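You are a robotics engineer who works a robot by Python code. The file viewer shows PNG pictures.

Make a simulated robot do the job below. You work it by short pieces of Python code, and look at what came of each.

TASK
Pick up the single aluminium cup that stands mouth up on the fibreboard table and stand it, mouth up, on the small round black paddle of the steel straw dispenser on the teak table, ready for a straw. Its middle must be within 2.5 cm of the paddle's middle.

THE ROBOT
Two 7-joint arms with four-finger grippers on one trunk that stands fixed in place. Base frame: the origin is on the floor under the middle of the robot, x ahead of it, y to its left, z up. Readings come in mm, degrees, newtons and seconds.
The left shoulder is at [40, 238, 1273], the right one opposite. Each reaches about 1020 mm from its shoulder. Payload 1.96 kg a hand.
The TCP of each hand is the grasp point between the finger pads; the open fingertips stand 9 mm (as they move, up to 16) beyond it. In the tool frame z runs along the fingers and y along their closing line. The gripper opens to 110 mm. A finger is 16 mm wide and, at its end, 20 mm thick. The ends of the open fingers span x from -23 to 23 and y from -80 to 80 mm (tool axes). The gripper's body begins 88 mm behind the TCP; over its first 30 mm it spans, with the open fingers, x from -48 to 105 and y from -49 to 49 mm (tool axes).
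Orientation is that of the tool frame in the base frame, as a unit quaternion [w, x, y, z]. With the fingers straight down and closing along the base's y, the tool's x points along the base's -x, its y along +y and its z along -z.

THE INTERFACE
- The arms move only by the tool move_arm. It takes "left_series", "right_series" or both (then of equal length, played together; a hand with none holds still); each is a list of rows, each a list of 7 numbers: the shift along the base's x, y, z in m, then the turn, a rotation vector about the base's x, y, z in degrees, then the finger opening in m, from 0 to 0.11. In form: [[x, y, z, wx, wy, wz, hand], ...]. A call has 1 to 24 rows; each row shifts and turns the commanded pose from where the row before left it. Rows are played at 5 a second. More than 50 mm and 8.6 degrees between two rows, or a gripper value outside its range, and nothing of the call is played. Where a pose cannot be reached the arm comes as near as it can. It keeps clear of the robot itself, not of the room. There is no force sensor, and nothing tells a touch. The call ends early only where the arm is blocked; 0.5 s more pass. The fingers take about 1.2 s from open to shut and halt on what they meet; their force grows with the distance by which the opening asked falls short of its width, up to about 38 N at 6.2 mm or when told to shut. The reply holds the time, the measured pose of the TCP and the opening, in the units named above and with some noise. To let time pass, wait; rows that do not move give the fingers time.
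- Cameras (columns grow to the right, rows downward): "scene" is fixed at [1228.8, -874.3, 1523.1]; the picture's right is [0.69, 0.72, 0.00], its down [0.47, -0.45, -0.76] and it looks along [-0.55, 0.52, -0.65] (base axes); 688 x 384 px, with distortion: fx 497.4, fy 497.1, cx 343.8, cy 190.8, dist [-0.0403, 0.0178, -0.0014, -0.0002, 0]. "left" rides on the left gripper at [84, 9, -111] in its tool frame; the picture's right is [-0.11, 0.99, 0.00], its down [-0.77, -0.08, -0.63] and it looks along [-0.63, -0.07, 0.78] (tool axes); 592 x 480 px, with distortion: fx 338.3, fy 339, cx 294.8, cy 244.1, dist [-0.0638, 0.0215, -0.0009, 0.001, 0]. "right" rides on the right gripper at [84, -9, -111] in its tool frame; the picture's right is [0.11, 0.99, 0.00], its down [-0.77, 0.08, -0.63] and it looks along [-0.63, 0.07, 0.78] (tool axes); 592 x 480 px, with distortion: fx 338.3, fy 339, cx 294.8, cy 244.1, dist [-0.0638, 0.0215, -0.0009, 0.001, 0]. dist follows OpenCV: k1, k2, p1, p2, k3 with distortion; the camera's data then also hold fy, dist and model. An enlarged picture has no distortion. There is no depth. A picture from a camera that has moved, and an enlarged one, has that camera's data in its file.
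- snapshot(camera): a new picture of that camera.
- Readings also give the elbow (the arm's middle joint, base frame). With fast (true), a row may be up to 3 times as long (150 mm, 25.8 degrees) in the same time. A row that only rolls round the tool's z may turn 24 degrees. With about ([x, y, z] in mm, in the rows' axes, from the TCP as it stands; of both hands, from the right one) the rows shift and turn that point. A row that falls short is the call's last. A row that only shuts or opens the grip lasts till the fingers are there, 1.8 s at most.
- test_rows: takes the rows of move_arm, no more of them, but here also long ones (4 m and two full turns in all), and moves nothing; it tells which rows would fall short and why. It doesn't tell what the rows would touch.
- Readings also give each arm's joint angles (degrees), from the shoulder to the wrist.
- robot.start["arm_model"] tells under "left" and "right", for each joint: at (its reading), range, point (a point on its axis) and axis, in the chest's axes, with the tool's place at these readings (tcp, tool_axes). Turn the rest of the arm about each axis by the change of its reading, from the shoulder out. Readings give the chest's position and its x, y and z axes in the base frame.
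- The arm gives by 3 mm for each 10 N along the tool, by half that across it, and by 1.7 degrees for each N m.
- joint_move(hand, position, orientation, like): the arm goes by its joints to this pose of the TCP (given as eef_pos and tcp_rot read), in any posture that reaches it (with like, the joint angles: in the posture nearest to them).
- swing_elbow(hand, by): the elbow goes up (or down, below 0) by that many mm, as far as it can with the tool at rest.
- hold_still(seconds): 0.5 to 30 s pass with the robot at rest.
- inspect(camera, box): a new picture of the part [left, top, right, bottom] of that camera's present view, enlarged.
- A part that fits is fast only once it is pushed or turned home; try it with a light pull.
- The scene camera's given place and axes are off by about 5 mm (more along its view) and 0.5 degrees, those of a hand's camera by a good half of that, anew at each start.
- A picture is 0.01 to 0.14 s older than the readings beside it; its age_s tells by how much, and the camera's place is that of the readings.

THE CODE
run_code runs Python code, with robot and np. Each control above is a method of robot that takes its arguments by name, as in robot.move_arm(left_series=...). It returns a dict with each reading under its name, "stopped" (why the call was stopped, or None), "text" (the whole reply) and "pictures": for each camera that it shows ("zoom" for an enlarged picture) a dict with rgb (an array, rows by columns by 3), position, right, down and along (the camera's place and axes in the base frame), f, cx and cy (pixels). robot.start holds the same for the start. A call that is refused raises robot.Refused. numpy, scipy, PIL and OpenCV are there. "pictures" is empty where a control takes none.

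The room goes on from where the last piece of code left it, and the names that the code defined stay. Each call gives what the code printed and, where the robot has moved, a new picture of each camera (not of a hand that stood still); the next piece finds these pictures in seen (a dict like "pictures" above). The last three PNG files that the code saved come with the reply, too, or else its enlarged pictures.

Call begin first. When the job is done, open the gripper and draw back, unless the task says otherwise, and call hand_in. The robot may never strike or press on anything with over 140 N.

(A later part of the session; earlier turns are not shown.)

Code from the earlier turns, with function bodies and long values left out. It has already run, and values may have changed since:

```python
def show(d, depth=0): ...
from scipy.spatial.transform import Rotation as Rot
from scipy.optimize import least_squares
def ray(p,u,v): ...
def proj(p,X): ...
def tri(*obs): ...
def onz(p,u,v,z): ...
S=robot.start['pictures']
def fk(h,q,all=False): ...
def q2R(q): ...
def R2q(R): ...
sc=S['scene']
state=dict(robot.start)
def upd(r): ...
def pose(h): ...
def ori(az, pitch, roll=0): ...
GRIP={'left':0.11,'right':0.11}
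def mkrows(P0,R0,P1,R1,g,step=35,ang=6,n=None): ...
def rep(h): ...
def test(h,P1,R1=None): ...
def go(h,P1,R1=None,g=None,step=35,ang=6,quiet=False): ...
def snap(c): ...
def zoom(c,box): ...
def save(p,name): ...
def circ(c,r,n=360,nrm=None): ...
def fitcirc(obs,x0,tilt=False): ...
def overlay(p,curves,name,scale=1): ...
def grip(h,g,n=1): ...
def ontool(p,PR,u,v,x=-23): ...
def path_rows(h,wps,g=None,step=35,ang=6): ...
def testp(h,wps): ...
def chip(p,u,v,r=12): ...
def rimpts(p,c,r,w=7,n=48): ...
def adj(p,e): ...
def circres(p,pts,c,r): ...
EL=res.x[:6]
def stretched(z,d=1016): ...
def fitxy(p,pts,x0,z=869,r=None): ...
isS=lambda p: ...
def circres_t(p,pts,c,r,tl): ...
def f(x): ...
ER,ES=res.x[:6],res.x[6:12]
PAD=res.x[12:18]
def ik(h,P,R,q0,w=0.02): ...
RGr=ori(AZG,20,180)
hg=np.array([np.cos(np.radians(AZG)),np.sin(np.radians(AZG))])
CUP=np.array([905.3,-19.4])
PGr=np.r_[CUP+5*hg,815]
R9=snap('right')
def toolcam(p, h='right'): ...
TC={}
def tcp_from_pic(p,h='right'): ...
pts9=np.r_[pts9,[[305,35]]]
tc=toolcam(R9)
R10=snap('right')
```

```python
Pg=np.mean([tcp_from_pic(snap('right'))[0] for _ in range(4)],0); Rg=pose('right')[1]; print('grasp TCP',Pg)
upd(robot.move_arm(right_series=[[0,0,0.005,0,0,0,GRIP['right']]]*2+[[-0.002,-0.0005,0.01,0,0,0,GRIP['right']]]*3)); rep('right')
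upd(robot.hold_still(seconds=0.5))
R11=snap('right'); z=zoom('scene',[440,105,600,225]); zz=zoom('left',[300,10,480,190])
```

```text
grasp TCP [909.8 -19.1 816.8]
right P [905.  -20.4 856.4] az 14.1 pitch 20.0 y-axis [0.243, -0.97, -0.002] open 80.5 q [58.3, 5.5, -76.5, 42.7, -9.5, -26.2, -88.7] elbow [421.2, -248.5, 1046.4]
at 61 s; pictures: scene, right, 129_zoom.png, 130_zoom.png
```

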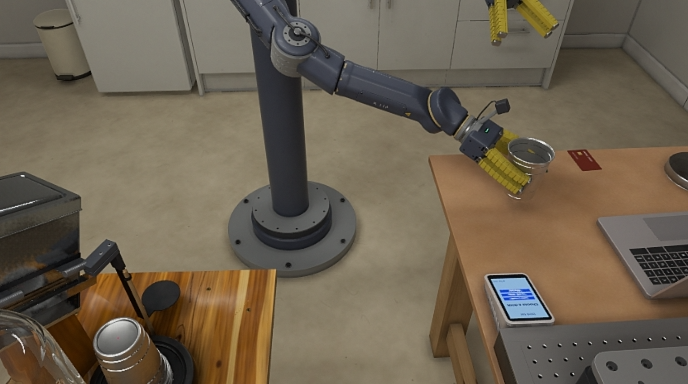

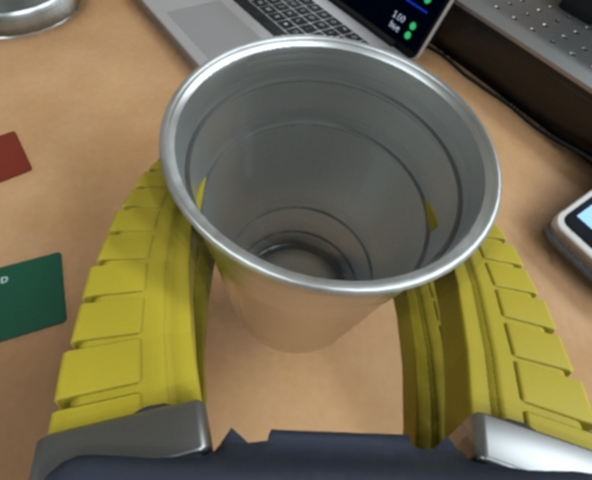

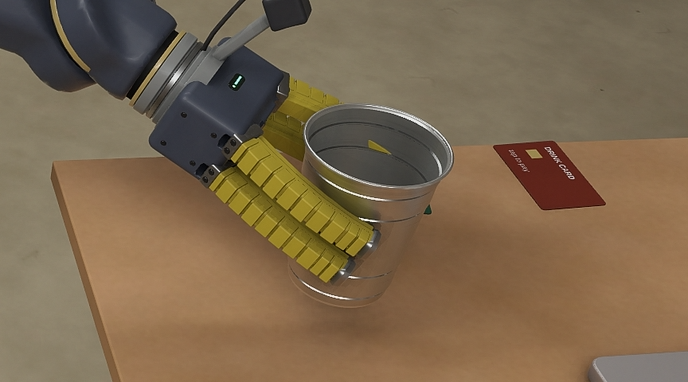

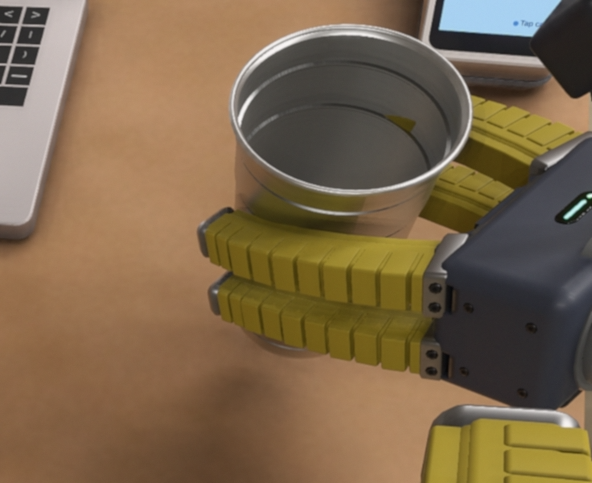

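```python
AZP=-50; RPL=ori(AZP,20,180); hp=np.array([np.cos(np.radians(AZP)),np.sin(np.radians(AZP))])
W=[([850,-35,930],RGr),([740,-250,940],ori(-3,20,180)),([620,-480,940],ori(-28,20,180)),(np.r_[PAD[:2]-120*hp,910],RPL)]
testp('right',W+[(np.r_[PAD[:2],870],RPL),(np.r_[PAD[:2],848],RPL)])
rows=path_rows('right',W,step=22,ang=4); print(len(rows))
for i in range(0,len(rows),24):
    r=upd(robot.move_arm(right_series=rows[i:i+24]))
    if r['stopped']: print(r['text']); break
rep('right'); upd(robot.hold_still(seconds=0.5)); R12=snap('right')
```

```text
every row is in reach
37
right P [ 525.5 -644.4  910.5] az -49.6 pitch 20.0 y-axis [-0.763, -0.647, -0.003] open 80.5 q [19.3, 71.2, -50.7, 110.3, 17.9, -96.0, -42.6] elbow [114.4, -647.1, 1122.5]
at 70 s; pictures: scene, right
```

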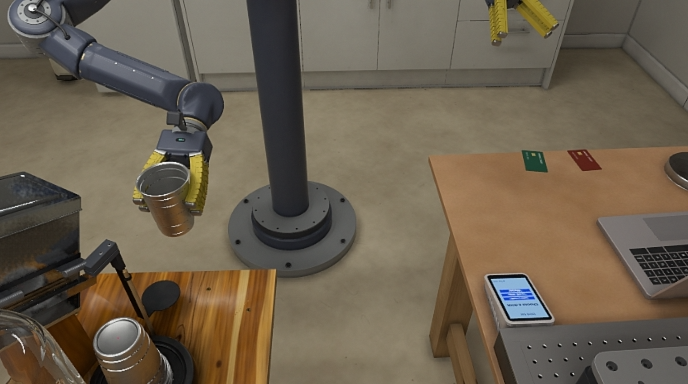

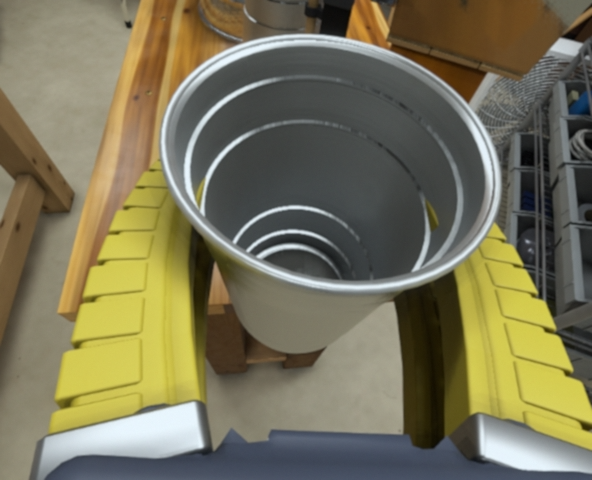

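```python
WL=[([660,150,1060],ori(-25,45,90)),([620,100,1060],ori(-30,55,0)),([570,-170,980],ori(-70,48,0)),([570,-270,825],ori(-85,42,0))]
testp('left',WL)
for w in WL:
    r=go('left',*w,ang=7)
    if r['stopped']: break
upd(robot.hold_still(seconds=0.5)); L9=snap('left')
uv=proj(adj(L9,EL),[PAD[:3],PAD[:3]+[0,0,120]]); print(uv)
```

```text
every row is in reach
left P [ 660.1  148.4 1061. ] az -25.0 pitch 44.9 y-axis [0.64, -0.299, 0.708] open 110.2 q [63.7, 42.0, -62.5, 116.6, 70.9, -86.2, -21.8] elbow [360.0, 514.3, 1134.0]
left P [ 619.3  100.8 1060.5] az -29.0 pitch 55.0 y-axis [0.498, 0.867, 0.01] open 110.2 q [65.0, 34.9, -60.7, 117.5, 85.7, -103.9, 73.7] elbow [390.4, 465.5, 1125.8]
left P [ 570.1 -169.4  980.5] az -70.3 pitch 48.1 y-axis [0.939, 0.344, -0.006] open 110.2 q [55.6, 9.5, -63.5, 100.0, 77.5, -83.5, 30.1] elbow [415.5, 281.9, 1037.2]
left P [ 569.9 -270.2  824.2] az -85.0 pitch 41.7 y-axis [0.996, 0.085, 0.002] open 110.2 q [45.5, -2.8, -64.4, 70.0, 79.0, -60.5, -16.4] elbow [363.0, 186.0, 973.7]
[[306.5 231.4]
 [312.2 298.2]]
at 80 s; pictures: scene, left
```

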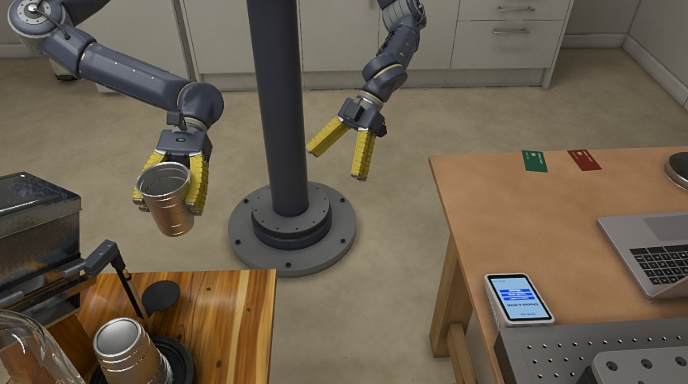

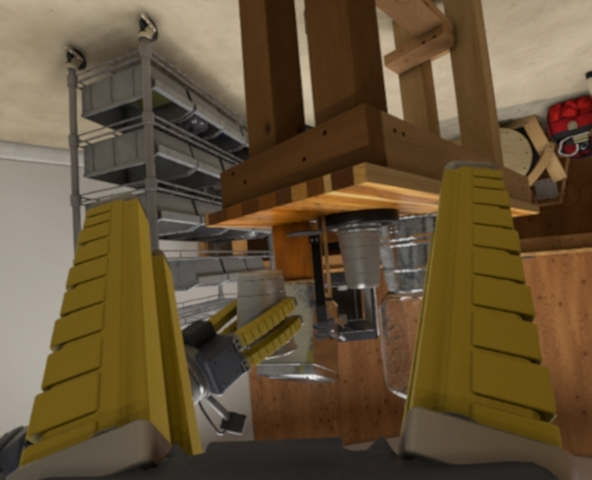

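```python
pts10=rimpts(adj(R10,ER),[905,-19.4,869],47.5,w=16,n=72)
pts10=np.array([q for q in pts10 if not(q[0]>420 and q[1]>190) and not (200<q[0]<460 and q[1]<90) and not (q[0]<215 and q[1]>150)]+[[305,36],[350,297]])
P,R=tcp_from_pic(R10)
x,s=fitxy(adj(R10,ER),pts10,[905,-19,47.5],z=869); print(len(pts10),x,s,'lat',(np.r_[x[:2],869]-P)@R[:,1],'fwd',(x[:2]-P[:2])@hg)
RIMT=R.T@(np.r_[x[:2],869]-P); BASET=R.T@(np.r_[x[:2],750.3]-P); print(RIMT,BASET)
away=np.array([np.cos(np.radians(115)),np.sin(np.radians(115))])
GOAL=np.r_[PAD[:2]+6*away,PAD[2]]; print('goal',GOAL)
def tcp_for(base,R=RPL): return np.array(base)-R@BASET
def flipsave(p,name): save(np.asarray(p['rgb'])[::-1,::-1],name)
go('right',tcp_for(GOAL+np.r_[-20*hp,20]),RPL,step=12); upd(robot.hold_still(seconds=0.5))
Lz=zoom('left',[250,205,360,330]); Sz=zoom('scene',[80,200,240,330])
flipsave(Lz,'Lz.png'); save(Sz,'Sz.png')
```

```text
33 [902.6 -21.3  46.5] 1.1339704319199155 lat 0.2288025399970035 fwd -7.569597089936133
[ 46.5   0.2 -24.9] [-65.1   0.5  15.6]
goal [ 598.8 -732.1  782.9]
right P [ 590.2 -723.3  870.1] az -50.1 pitch 20.0 y-axis [-0.768, -0.641, -0.003] open 80.5 q [27.6, 65.8, -55.0, 87.8, 10.1, -75.3, -50.9] elbow [154.1, -632.9, 1098.4]
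at 83 s; pictures: scene, right, Lz.png, Sz.png
```

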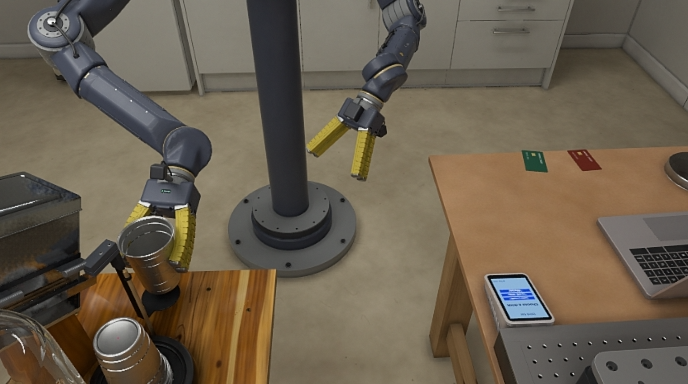

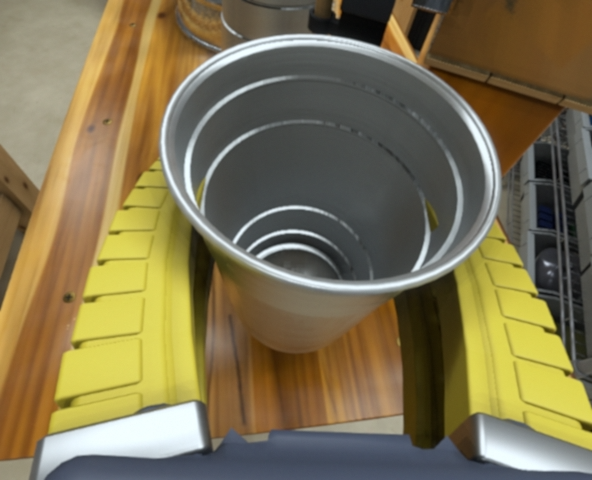

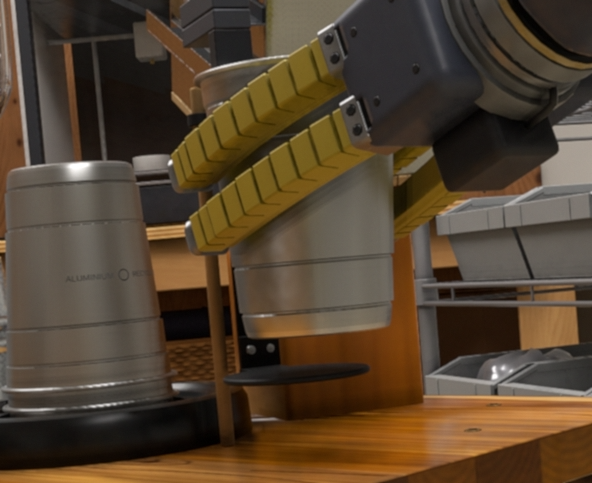

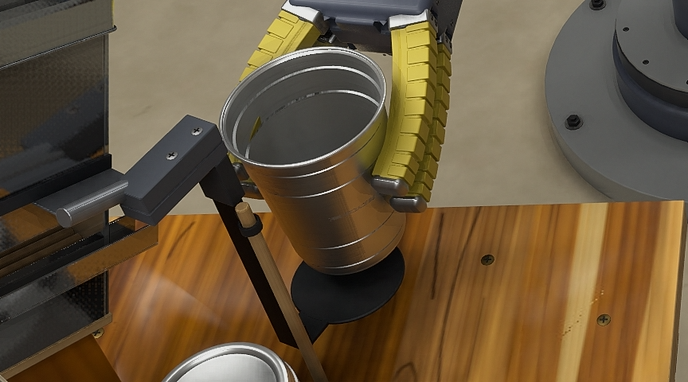

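```python
go('right',tcp_for(GOAL+np.r_[-4*hp,8]),RPL,step=5); upd(robot.hold_still(seconds=0.5))
R13=snap('right'); Lz=zoom('left',[265,212,350,312]); Sz=zoom('scene',[90,215,215,325])
P,R=tcp_from_pic(R13); base=P+R@BASET; rim=P+R@RIMT; print('base',base,'rim',rim,'offset',base-PAD[:3])
overlay(adj(Sz,ES),[circ(rim,47,50),circ(base,29,30),circ(PAD[:3],PAD[3],40)],'Sz.png')
flipsave(Lz,'Lz.png')
Rz=zoom('right',[260,0,440,110]); save(Rz,'Rz.png')
```

```text
right P [ 602.3 -733.3  855.7] az -50.5 pitch 20.0 y-axis [-0.772, -0.636, -0.002] open 80.5 q [28.8, 63.8, -55.7, 82.8, 7.9, -71.4, -51.9] elbow [162.6, -623.1, 1092.4]
base [ 597.1 -726.4  788.8] rim [ 596.8 -726.5  907.5] offset [-4.2 11.1  5.9]
at 85 s; pictures: scene, right, Sz.png, Lz.png, Rz.png
```

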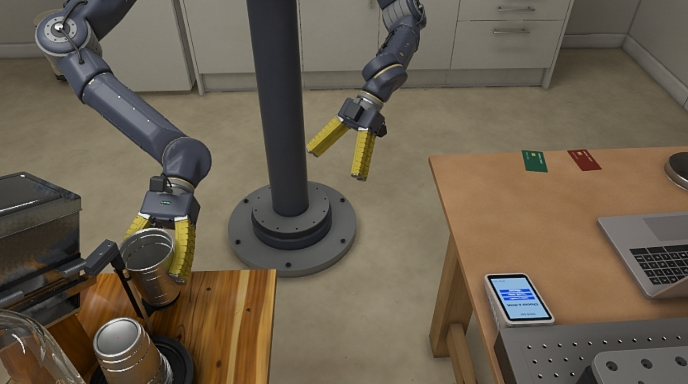

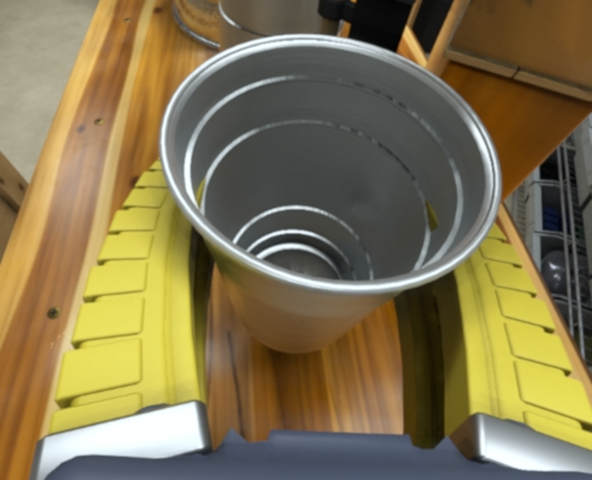

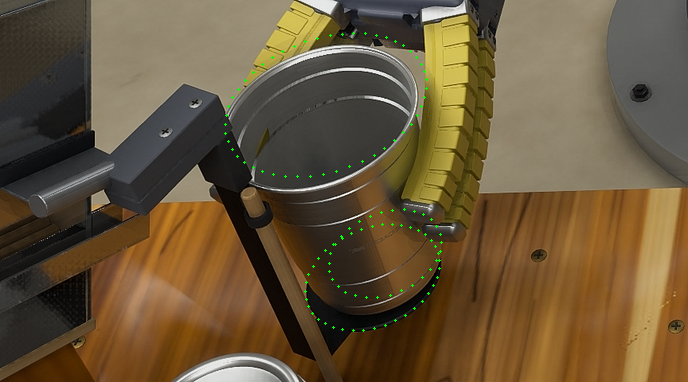

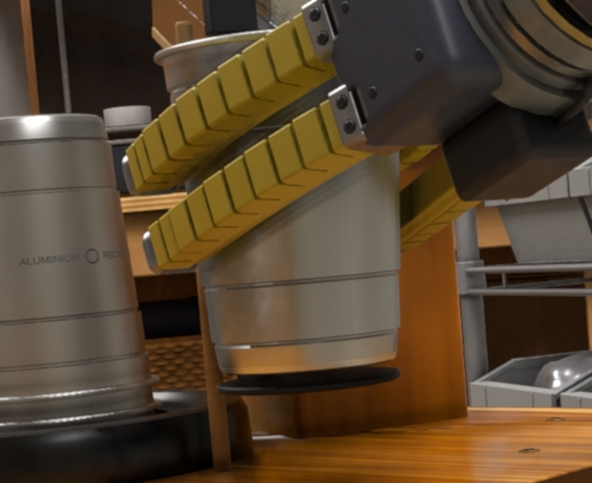

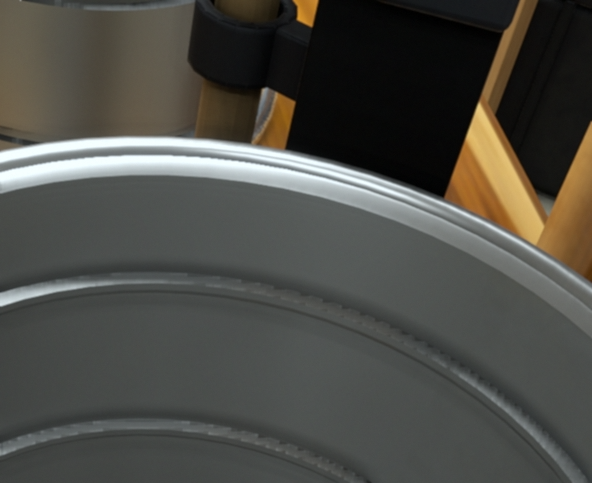

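```python
Sa=zoom('scene',[105,222,195,286]); Sb=zoom('scene',[115,262,205,326]); La=zoom('left',[268,215,348,275])
save(Sa,'Sa.png'); save(Sb,'Sb.png'); save(La,'La.png')
print(Sa['f'],Sb['f'],La['f'],La['rgb'].shape)
```

```text
2922.5 2907.7 2499.4 (483, 592, 3)
at 85 s; pictures: Sa.png, Sb.png, La.png
```

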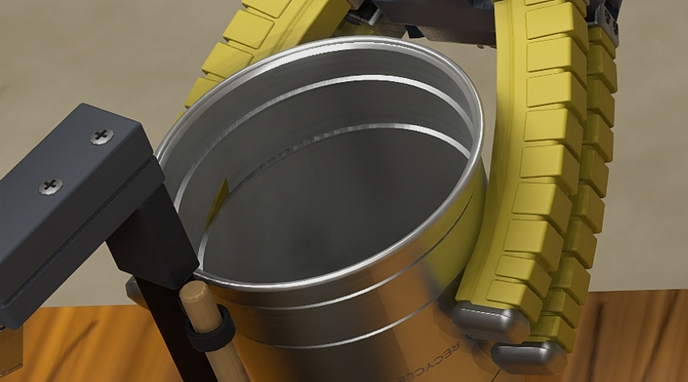

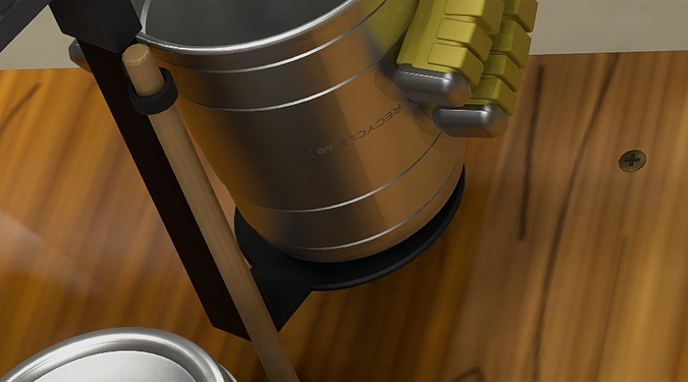

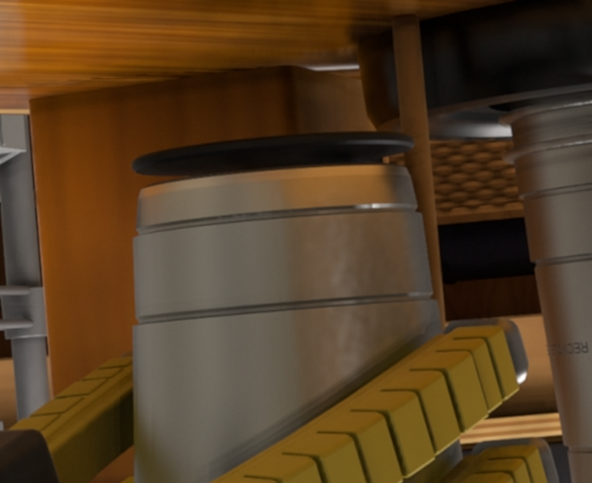

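```python
def imgres(p,pts,C):
    uv=proj(p,C); out=[]
    for q in pts:
        i=np.linalg.norm(uv-q,axis=1).argmin(); tg=uv[(i+1)%len(uv)]-uv[i-1]; nn=np.array([tg[1],-tg[0]]); nn/=np.linalg.norm(nn)
        out.append((np.array(q)-uv[i])@nn)
    return out
def ends(p,C):
    uv=proj(p,C); return uv[uv[:,0].argmin()],uv[uv[:,0].argmax()]
def sh(p,d): q=dict(p); q['cx']=p['cx']+d[0]*p['f']/1000; q['cy']=p['cy']+d[1]*p['f']/1000; return q
def fr(x):
    b=x[:3]; tl=x[3:5]; ds=x[5:7]; dl=x[7:9]; r1,h1,r2,h2,H,rr=x[9:15]
    ax=Rot.from_rotvec([tl[0],tl[1],0],degrees=True).apply([0,0,1])
    sa,sb,la=sh(adj(Sa,ES),ds),sh(adj(Sb,ES),ds),sh(adj(La,EL),dl)
    C=lambda h,r: circ(b+ax*h,r,720,tl); Pd=circ(PAD[:3],PAD[3],720)
    o=imgres(sa,[(375,35),(484,120),(280,292),(160,150),(430,226)],C(H,rr))
    o+=imgres(sb,[(330,249),(400,228),(436,190)],C(h1,r1))+imgres(sb,[(290,211),(370,193),(420,160)],C(h2,r2))
    o+=imgres(sb,[(234,222),(463,180),(335,286),(419,250)],Pd)
    l,r=ends(la,circ(PAD[:3]-[0,0,1.5],PAD[3],720)); o+=list(l-[133,164])+list(r-[415,143])
    l,r=ends(la,C(h1,r1)); o+=list(l-[137,233])+list(r-[416,207])
    l,r=ends(la,C(h2,r2)); o+=list(l-[133,323])+list(r-[432,295])
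    near=b+np.array([-2,30,0]); o+=[proj(la,near)[0][1]-169]
    return np.r_[np.array(o)/2,tl/1.5,(H-118.5)/1.5,(rr-47.3)/0.7]
rs=least_squares(fr,np.r_[base,0,0,0,0,0,0,33.5,11,36,32,118.5,47.3],diff_step=1e-3,x_scale=1.0,jac=lambda x:np.array([(fr(x+0.2*e)-fr(x-0.2*e))/0.4 for e in np.eye(15)]).T)
print(rs.x,'offset',rs.x[:3]-PAD[:3]); print(rs.fun)
```

```text
[ 600.2 -732.8  787.7    0.4    0.5    0.6   -0.2   -4.4    7.8   33.9
    9.9   36.2   31.6  117.7   46.7] offset [-1.2  4.7  4.8]
[-2.4  0.4 -1.2  2.6  0.9 -1.2 -1.6  1.9 -0.6  0.5  0.2  0.   0.3  0.4
  0.6 -0.3  1.3 -0.4 -0.5 -0.7 -0.1 -0.2 -0.4  0.8 -0.   0.8 -0.1 -0.2
  0.3  0.3 -0.6 -0.9]
at 85 s; pictures: none, as the robot has not moved
```

```python
g=GRIP['right']
upd(robot.move_arm(right_series=[[0,0,-0.001,0,0,0,g]]*4)); upd(robot.hold_still(seconds=0.5)); rep('right')
La2=zoom('left',[268,215,348,275]); Sb2=zoom('scene',[115,262,205,326]); save(La2,'La.png'); save(Sb2,'Sb.png')
```

```text
right P [ 602.3 -733.   852. ] az -50.1 pitch 20.0 y-axis [-0.768, -0.64, -0.003] open 80.5 q [28.7, 63.6, -55.7, 82.3, 7.5, -71.2, -51.7] elbow [163.4, -620.9, 1087.7]
at 87 s; pictures: scene, right, La.png, Sb.png
```

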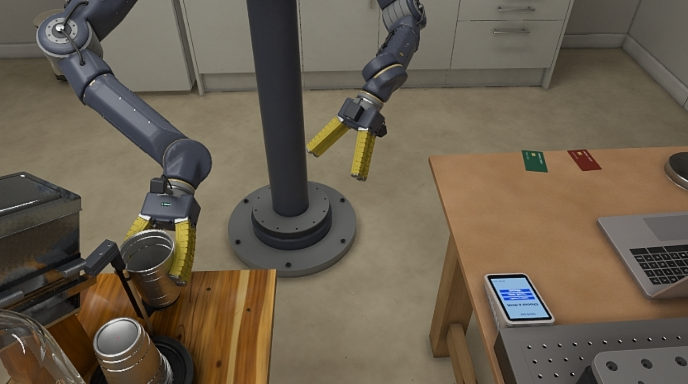

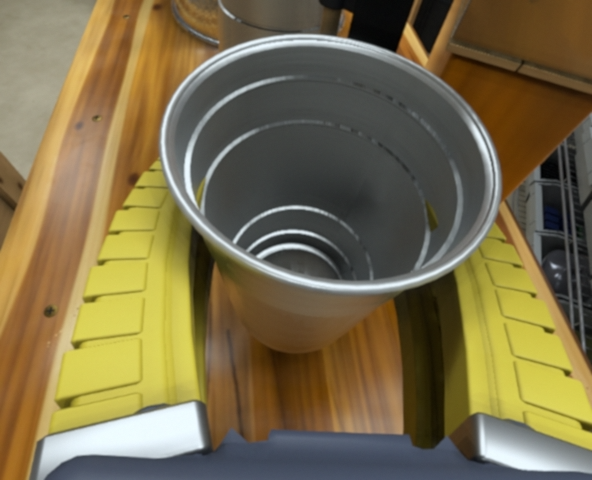

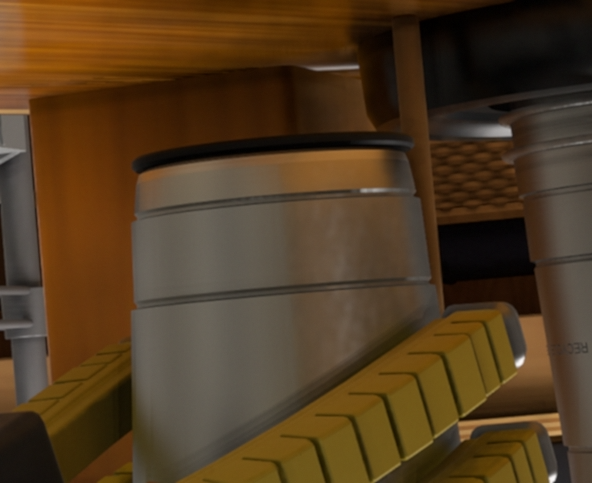

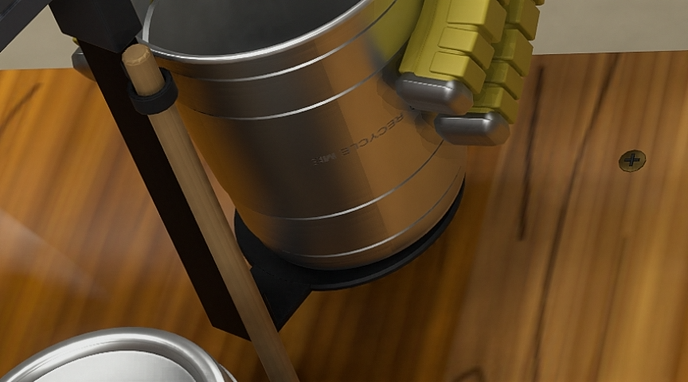

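```python
upd(robot.move_arm(right_series=[[0,0,-0.0006,0,0,0,g]]*2+[[0,0,0,0,0,0,g]]))
La3=zoom('left',[268,215,348,275]); save(La3,'La_before.png')
for gg in (0.082,0.086,0.092,0.1):
    GRIP['right']=gg; upd(robot.move_arm(right_series=[[0,0,0,0,0,0,gg]]*2)); print(gg,state['right_opening'])
grip('right',0.11,2); upd(robot.hold_still(seconds=1)); rep('right')
La4=zoom('left',[268,215,348,275]); Sz=zoom('scene',[90,215,215,325]); save(La4,'La.png'); save(Sz,'Sz.png')
```

```text
0.082 82.0
0.086 86.7
0.092 91.8
0.1 100.6
right opening 109.9 None
right P [ 601.6 -733.4  850.9] az -50.2 pitch 20.0 y-axis [-0.768, -0.64, -0.001] open 109.9 q [28.7, 63.5, -55.8, 82.2, 7.3, -71.1, -51.7] elbow [162.8, -621.9, 1088.6]
at 93 s; pictures: scene, right, La_before.png, La.png, Sz.png
```

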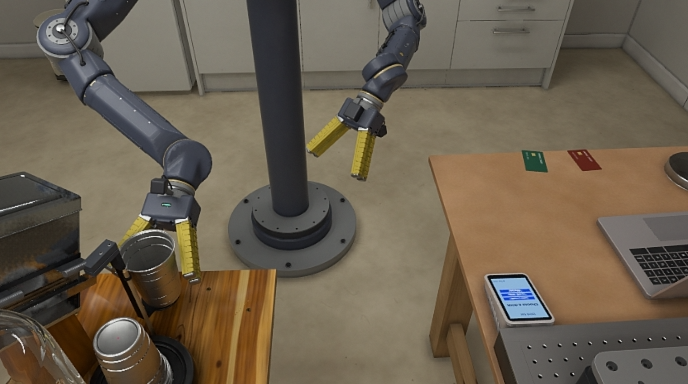

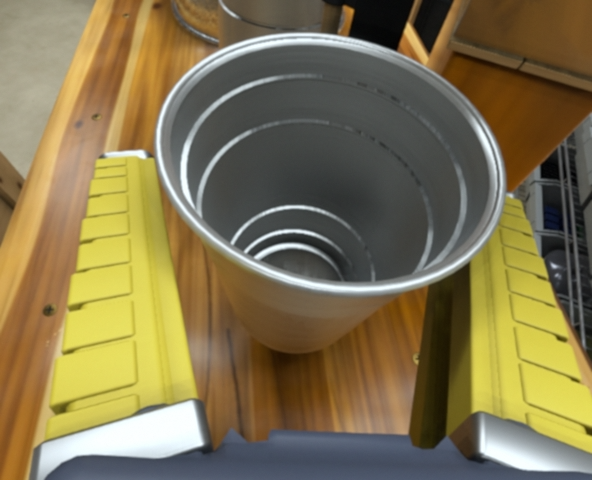

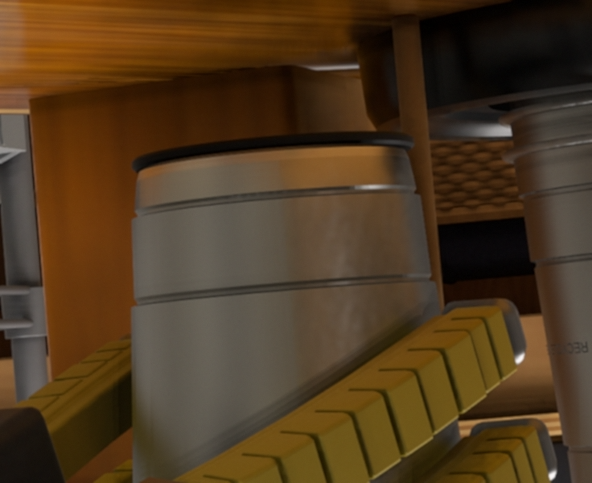

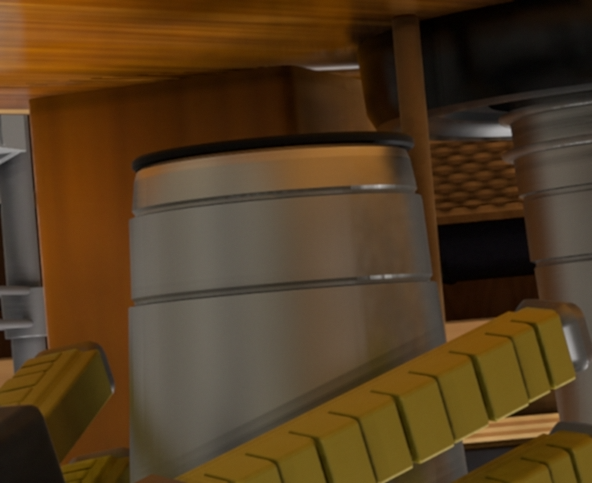

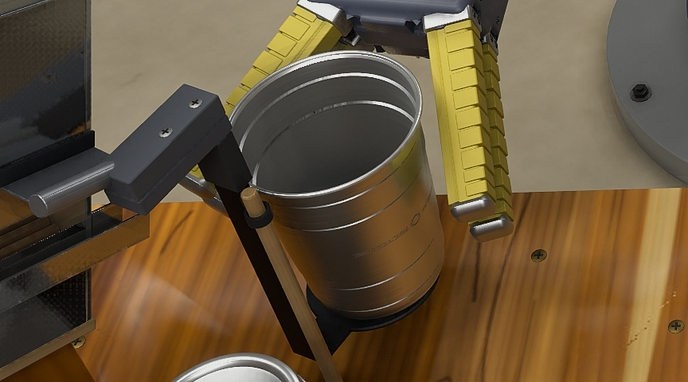

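```python
P,R=pose('right')
go('right',P+np.r_[-100*hp,5],R,step=12)
go('right',np.r_[PAD[:2]-150*hp,935],ori(-50,14,180),step=20); upd(robot.hold_still(seconds=3))
R14=snap('right'); Rz=zoom('right',[205,30,405,260]); Lz=zoom('left',[255,208,360,335]); Sz=zoom('scene',[90,215,215,325])
A=adj(R14,ER)
overlay(adj(Rz,ER),[circ(PAD[:3],PAD[3],40),circ(np.r_[PAD[:2],PAD[2]+119],47.5,50)],'Rz.png'); flipsave(Lz,'Lz.png'); save(Sz,'Sz.png')
```

```text
right P [ 538.  -657.6  856.4] az -50.2 pitch 20.0 y-axis [-0.768, -0.64, -0.001] open 109.9 q [19.2, 66.2, -52.6, 100.9, 11.7, -90.0, -42.8] elbow [125.4, -631.0, 1086.8]
right P [ 505.1 -622.9  933.9] az -50.0 pitch 13.9 y-axis [-0.766, -0.643, 0.002] open 109.9 q [16.2, 70.8, -49.8, 115.9, 15.2, -106.2, -37.6] elbow [106.7, -648.6, 1115.8]
at 100 s; pictures: scene, right, Rz.png, Lz.png, Sz.png
```

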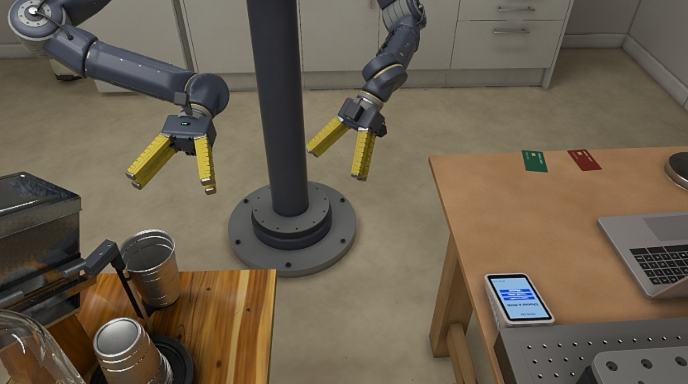

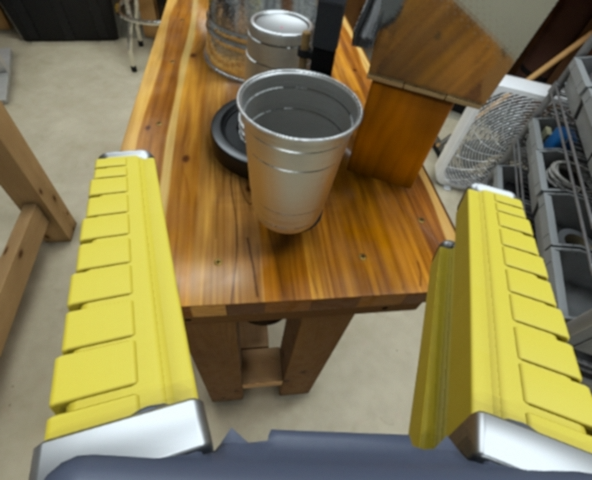

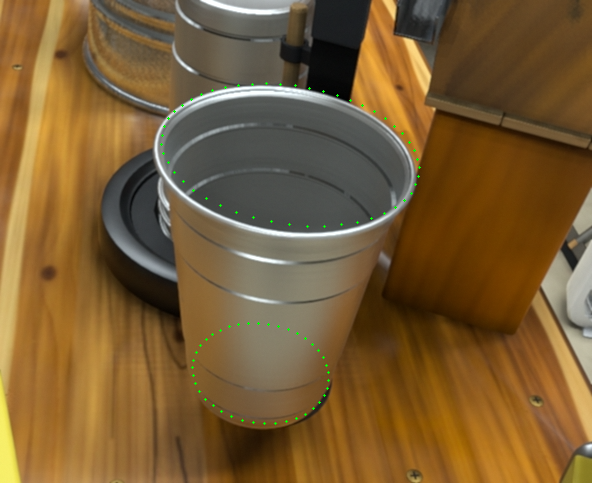

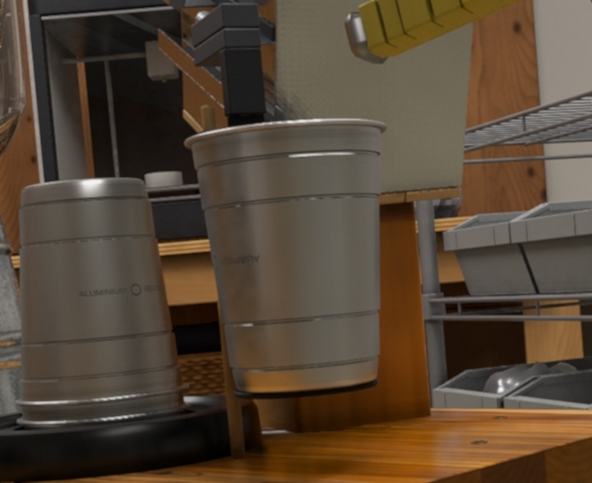

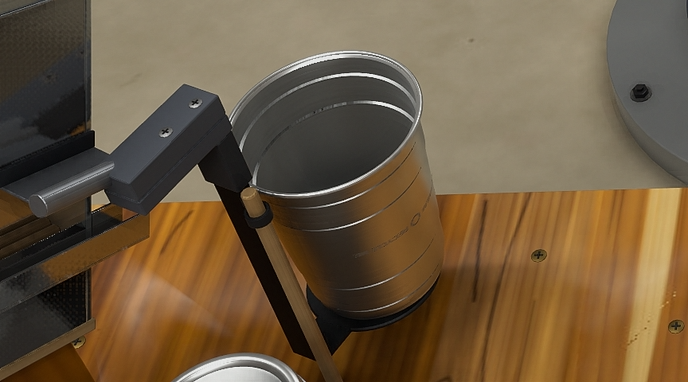

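```python
x,s=fitxy(adj(Rz,ER),[(154,148),(416,180),(262,85),(310,236)],[600,-732,47.5],z=PAD[2]+118.5); print('rim',x,s,'offset',x[:2]-PAD[:2],np.linalg.norm(x[:2]-PAD[:2]))
go('left',[570,-120,1020],ori(-60,50,0))
upd(robot.hold_still(seconds=8))
Sz2=zoom('scene',[90,215,215,325]); Sf=snap('scene')
print('change over the wait',np.abs(np.asarray(Sz2['rgb']).astype(float)-np.asarray(Sz['rgb']))[40:340,220:450].mean())
d=np.abs(np.asarray(Sf['rgb']).astype(float)-np.asarray(sc['rgb'])).max(2); save(np.clip(d*3,0,255),'diff.png'); save(Sz2,'Sz.png')
```

```text
rim [ 600.1 -733.5   48.1] 1.1675691498554783 offset [-1.3  4. ] 4.239707595299551
left P [ 570.1 -119.6 1017.7] az -60.2 pitch 49.9 y-axis [0.867, 0.499, -0.001] open 110.4 q [58.7, 14.0, -62.7, 108.7, 78.5, -92.5, 47.3] elbow [419.9, 317.3, 1061.0]
change over the wait 0.8052367149758454
at 110 s; pictures: scene, left, diff.png, Sz.png
```

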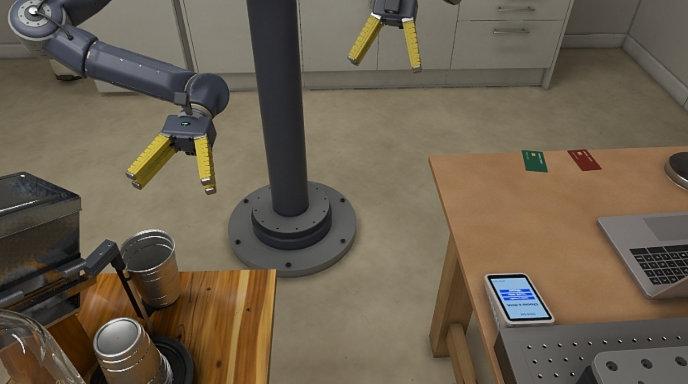

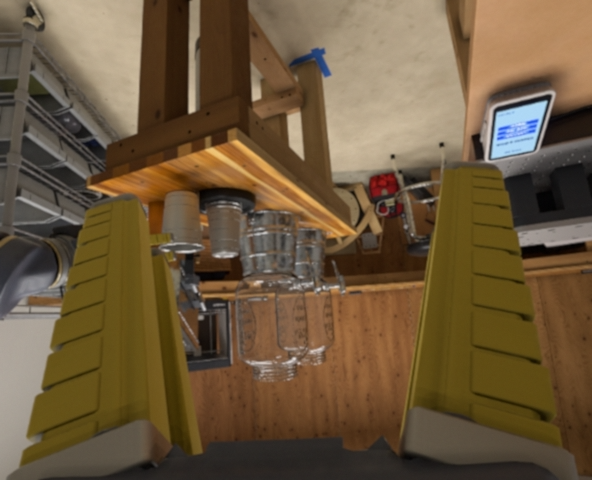

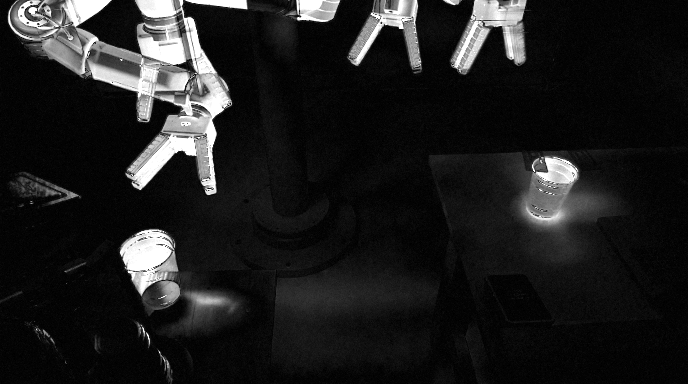

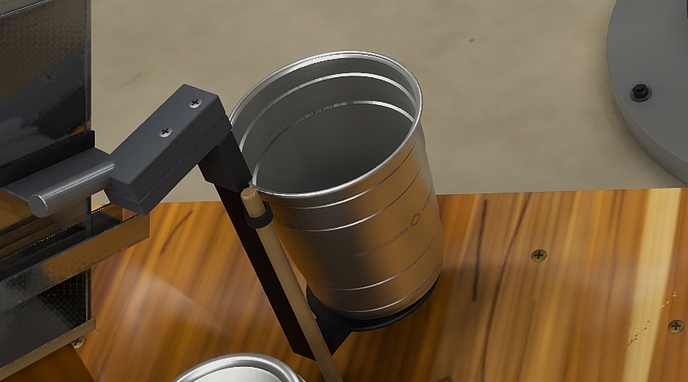

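Request:
hand_in()

```text
Handed in.
```

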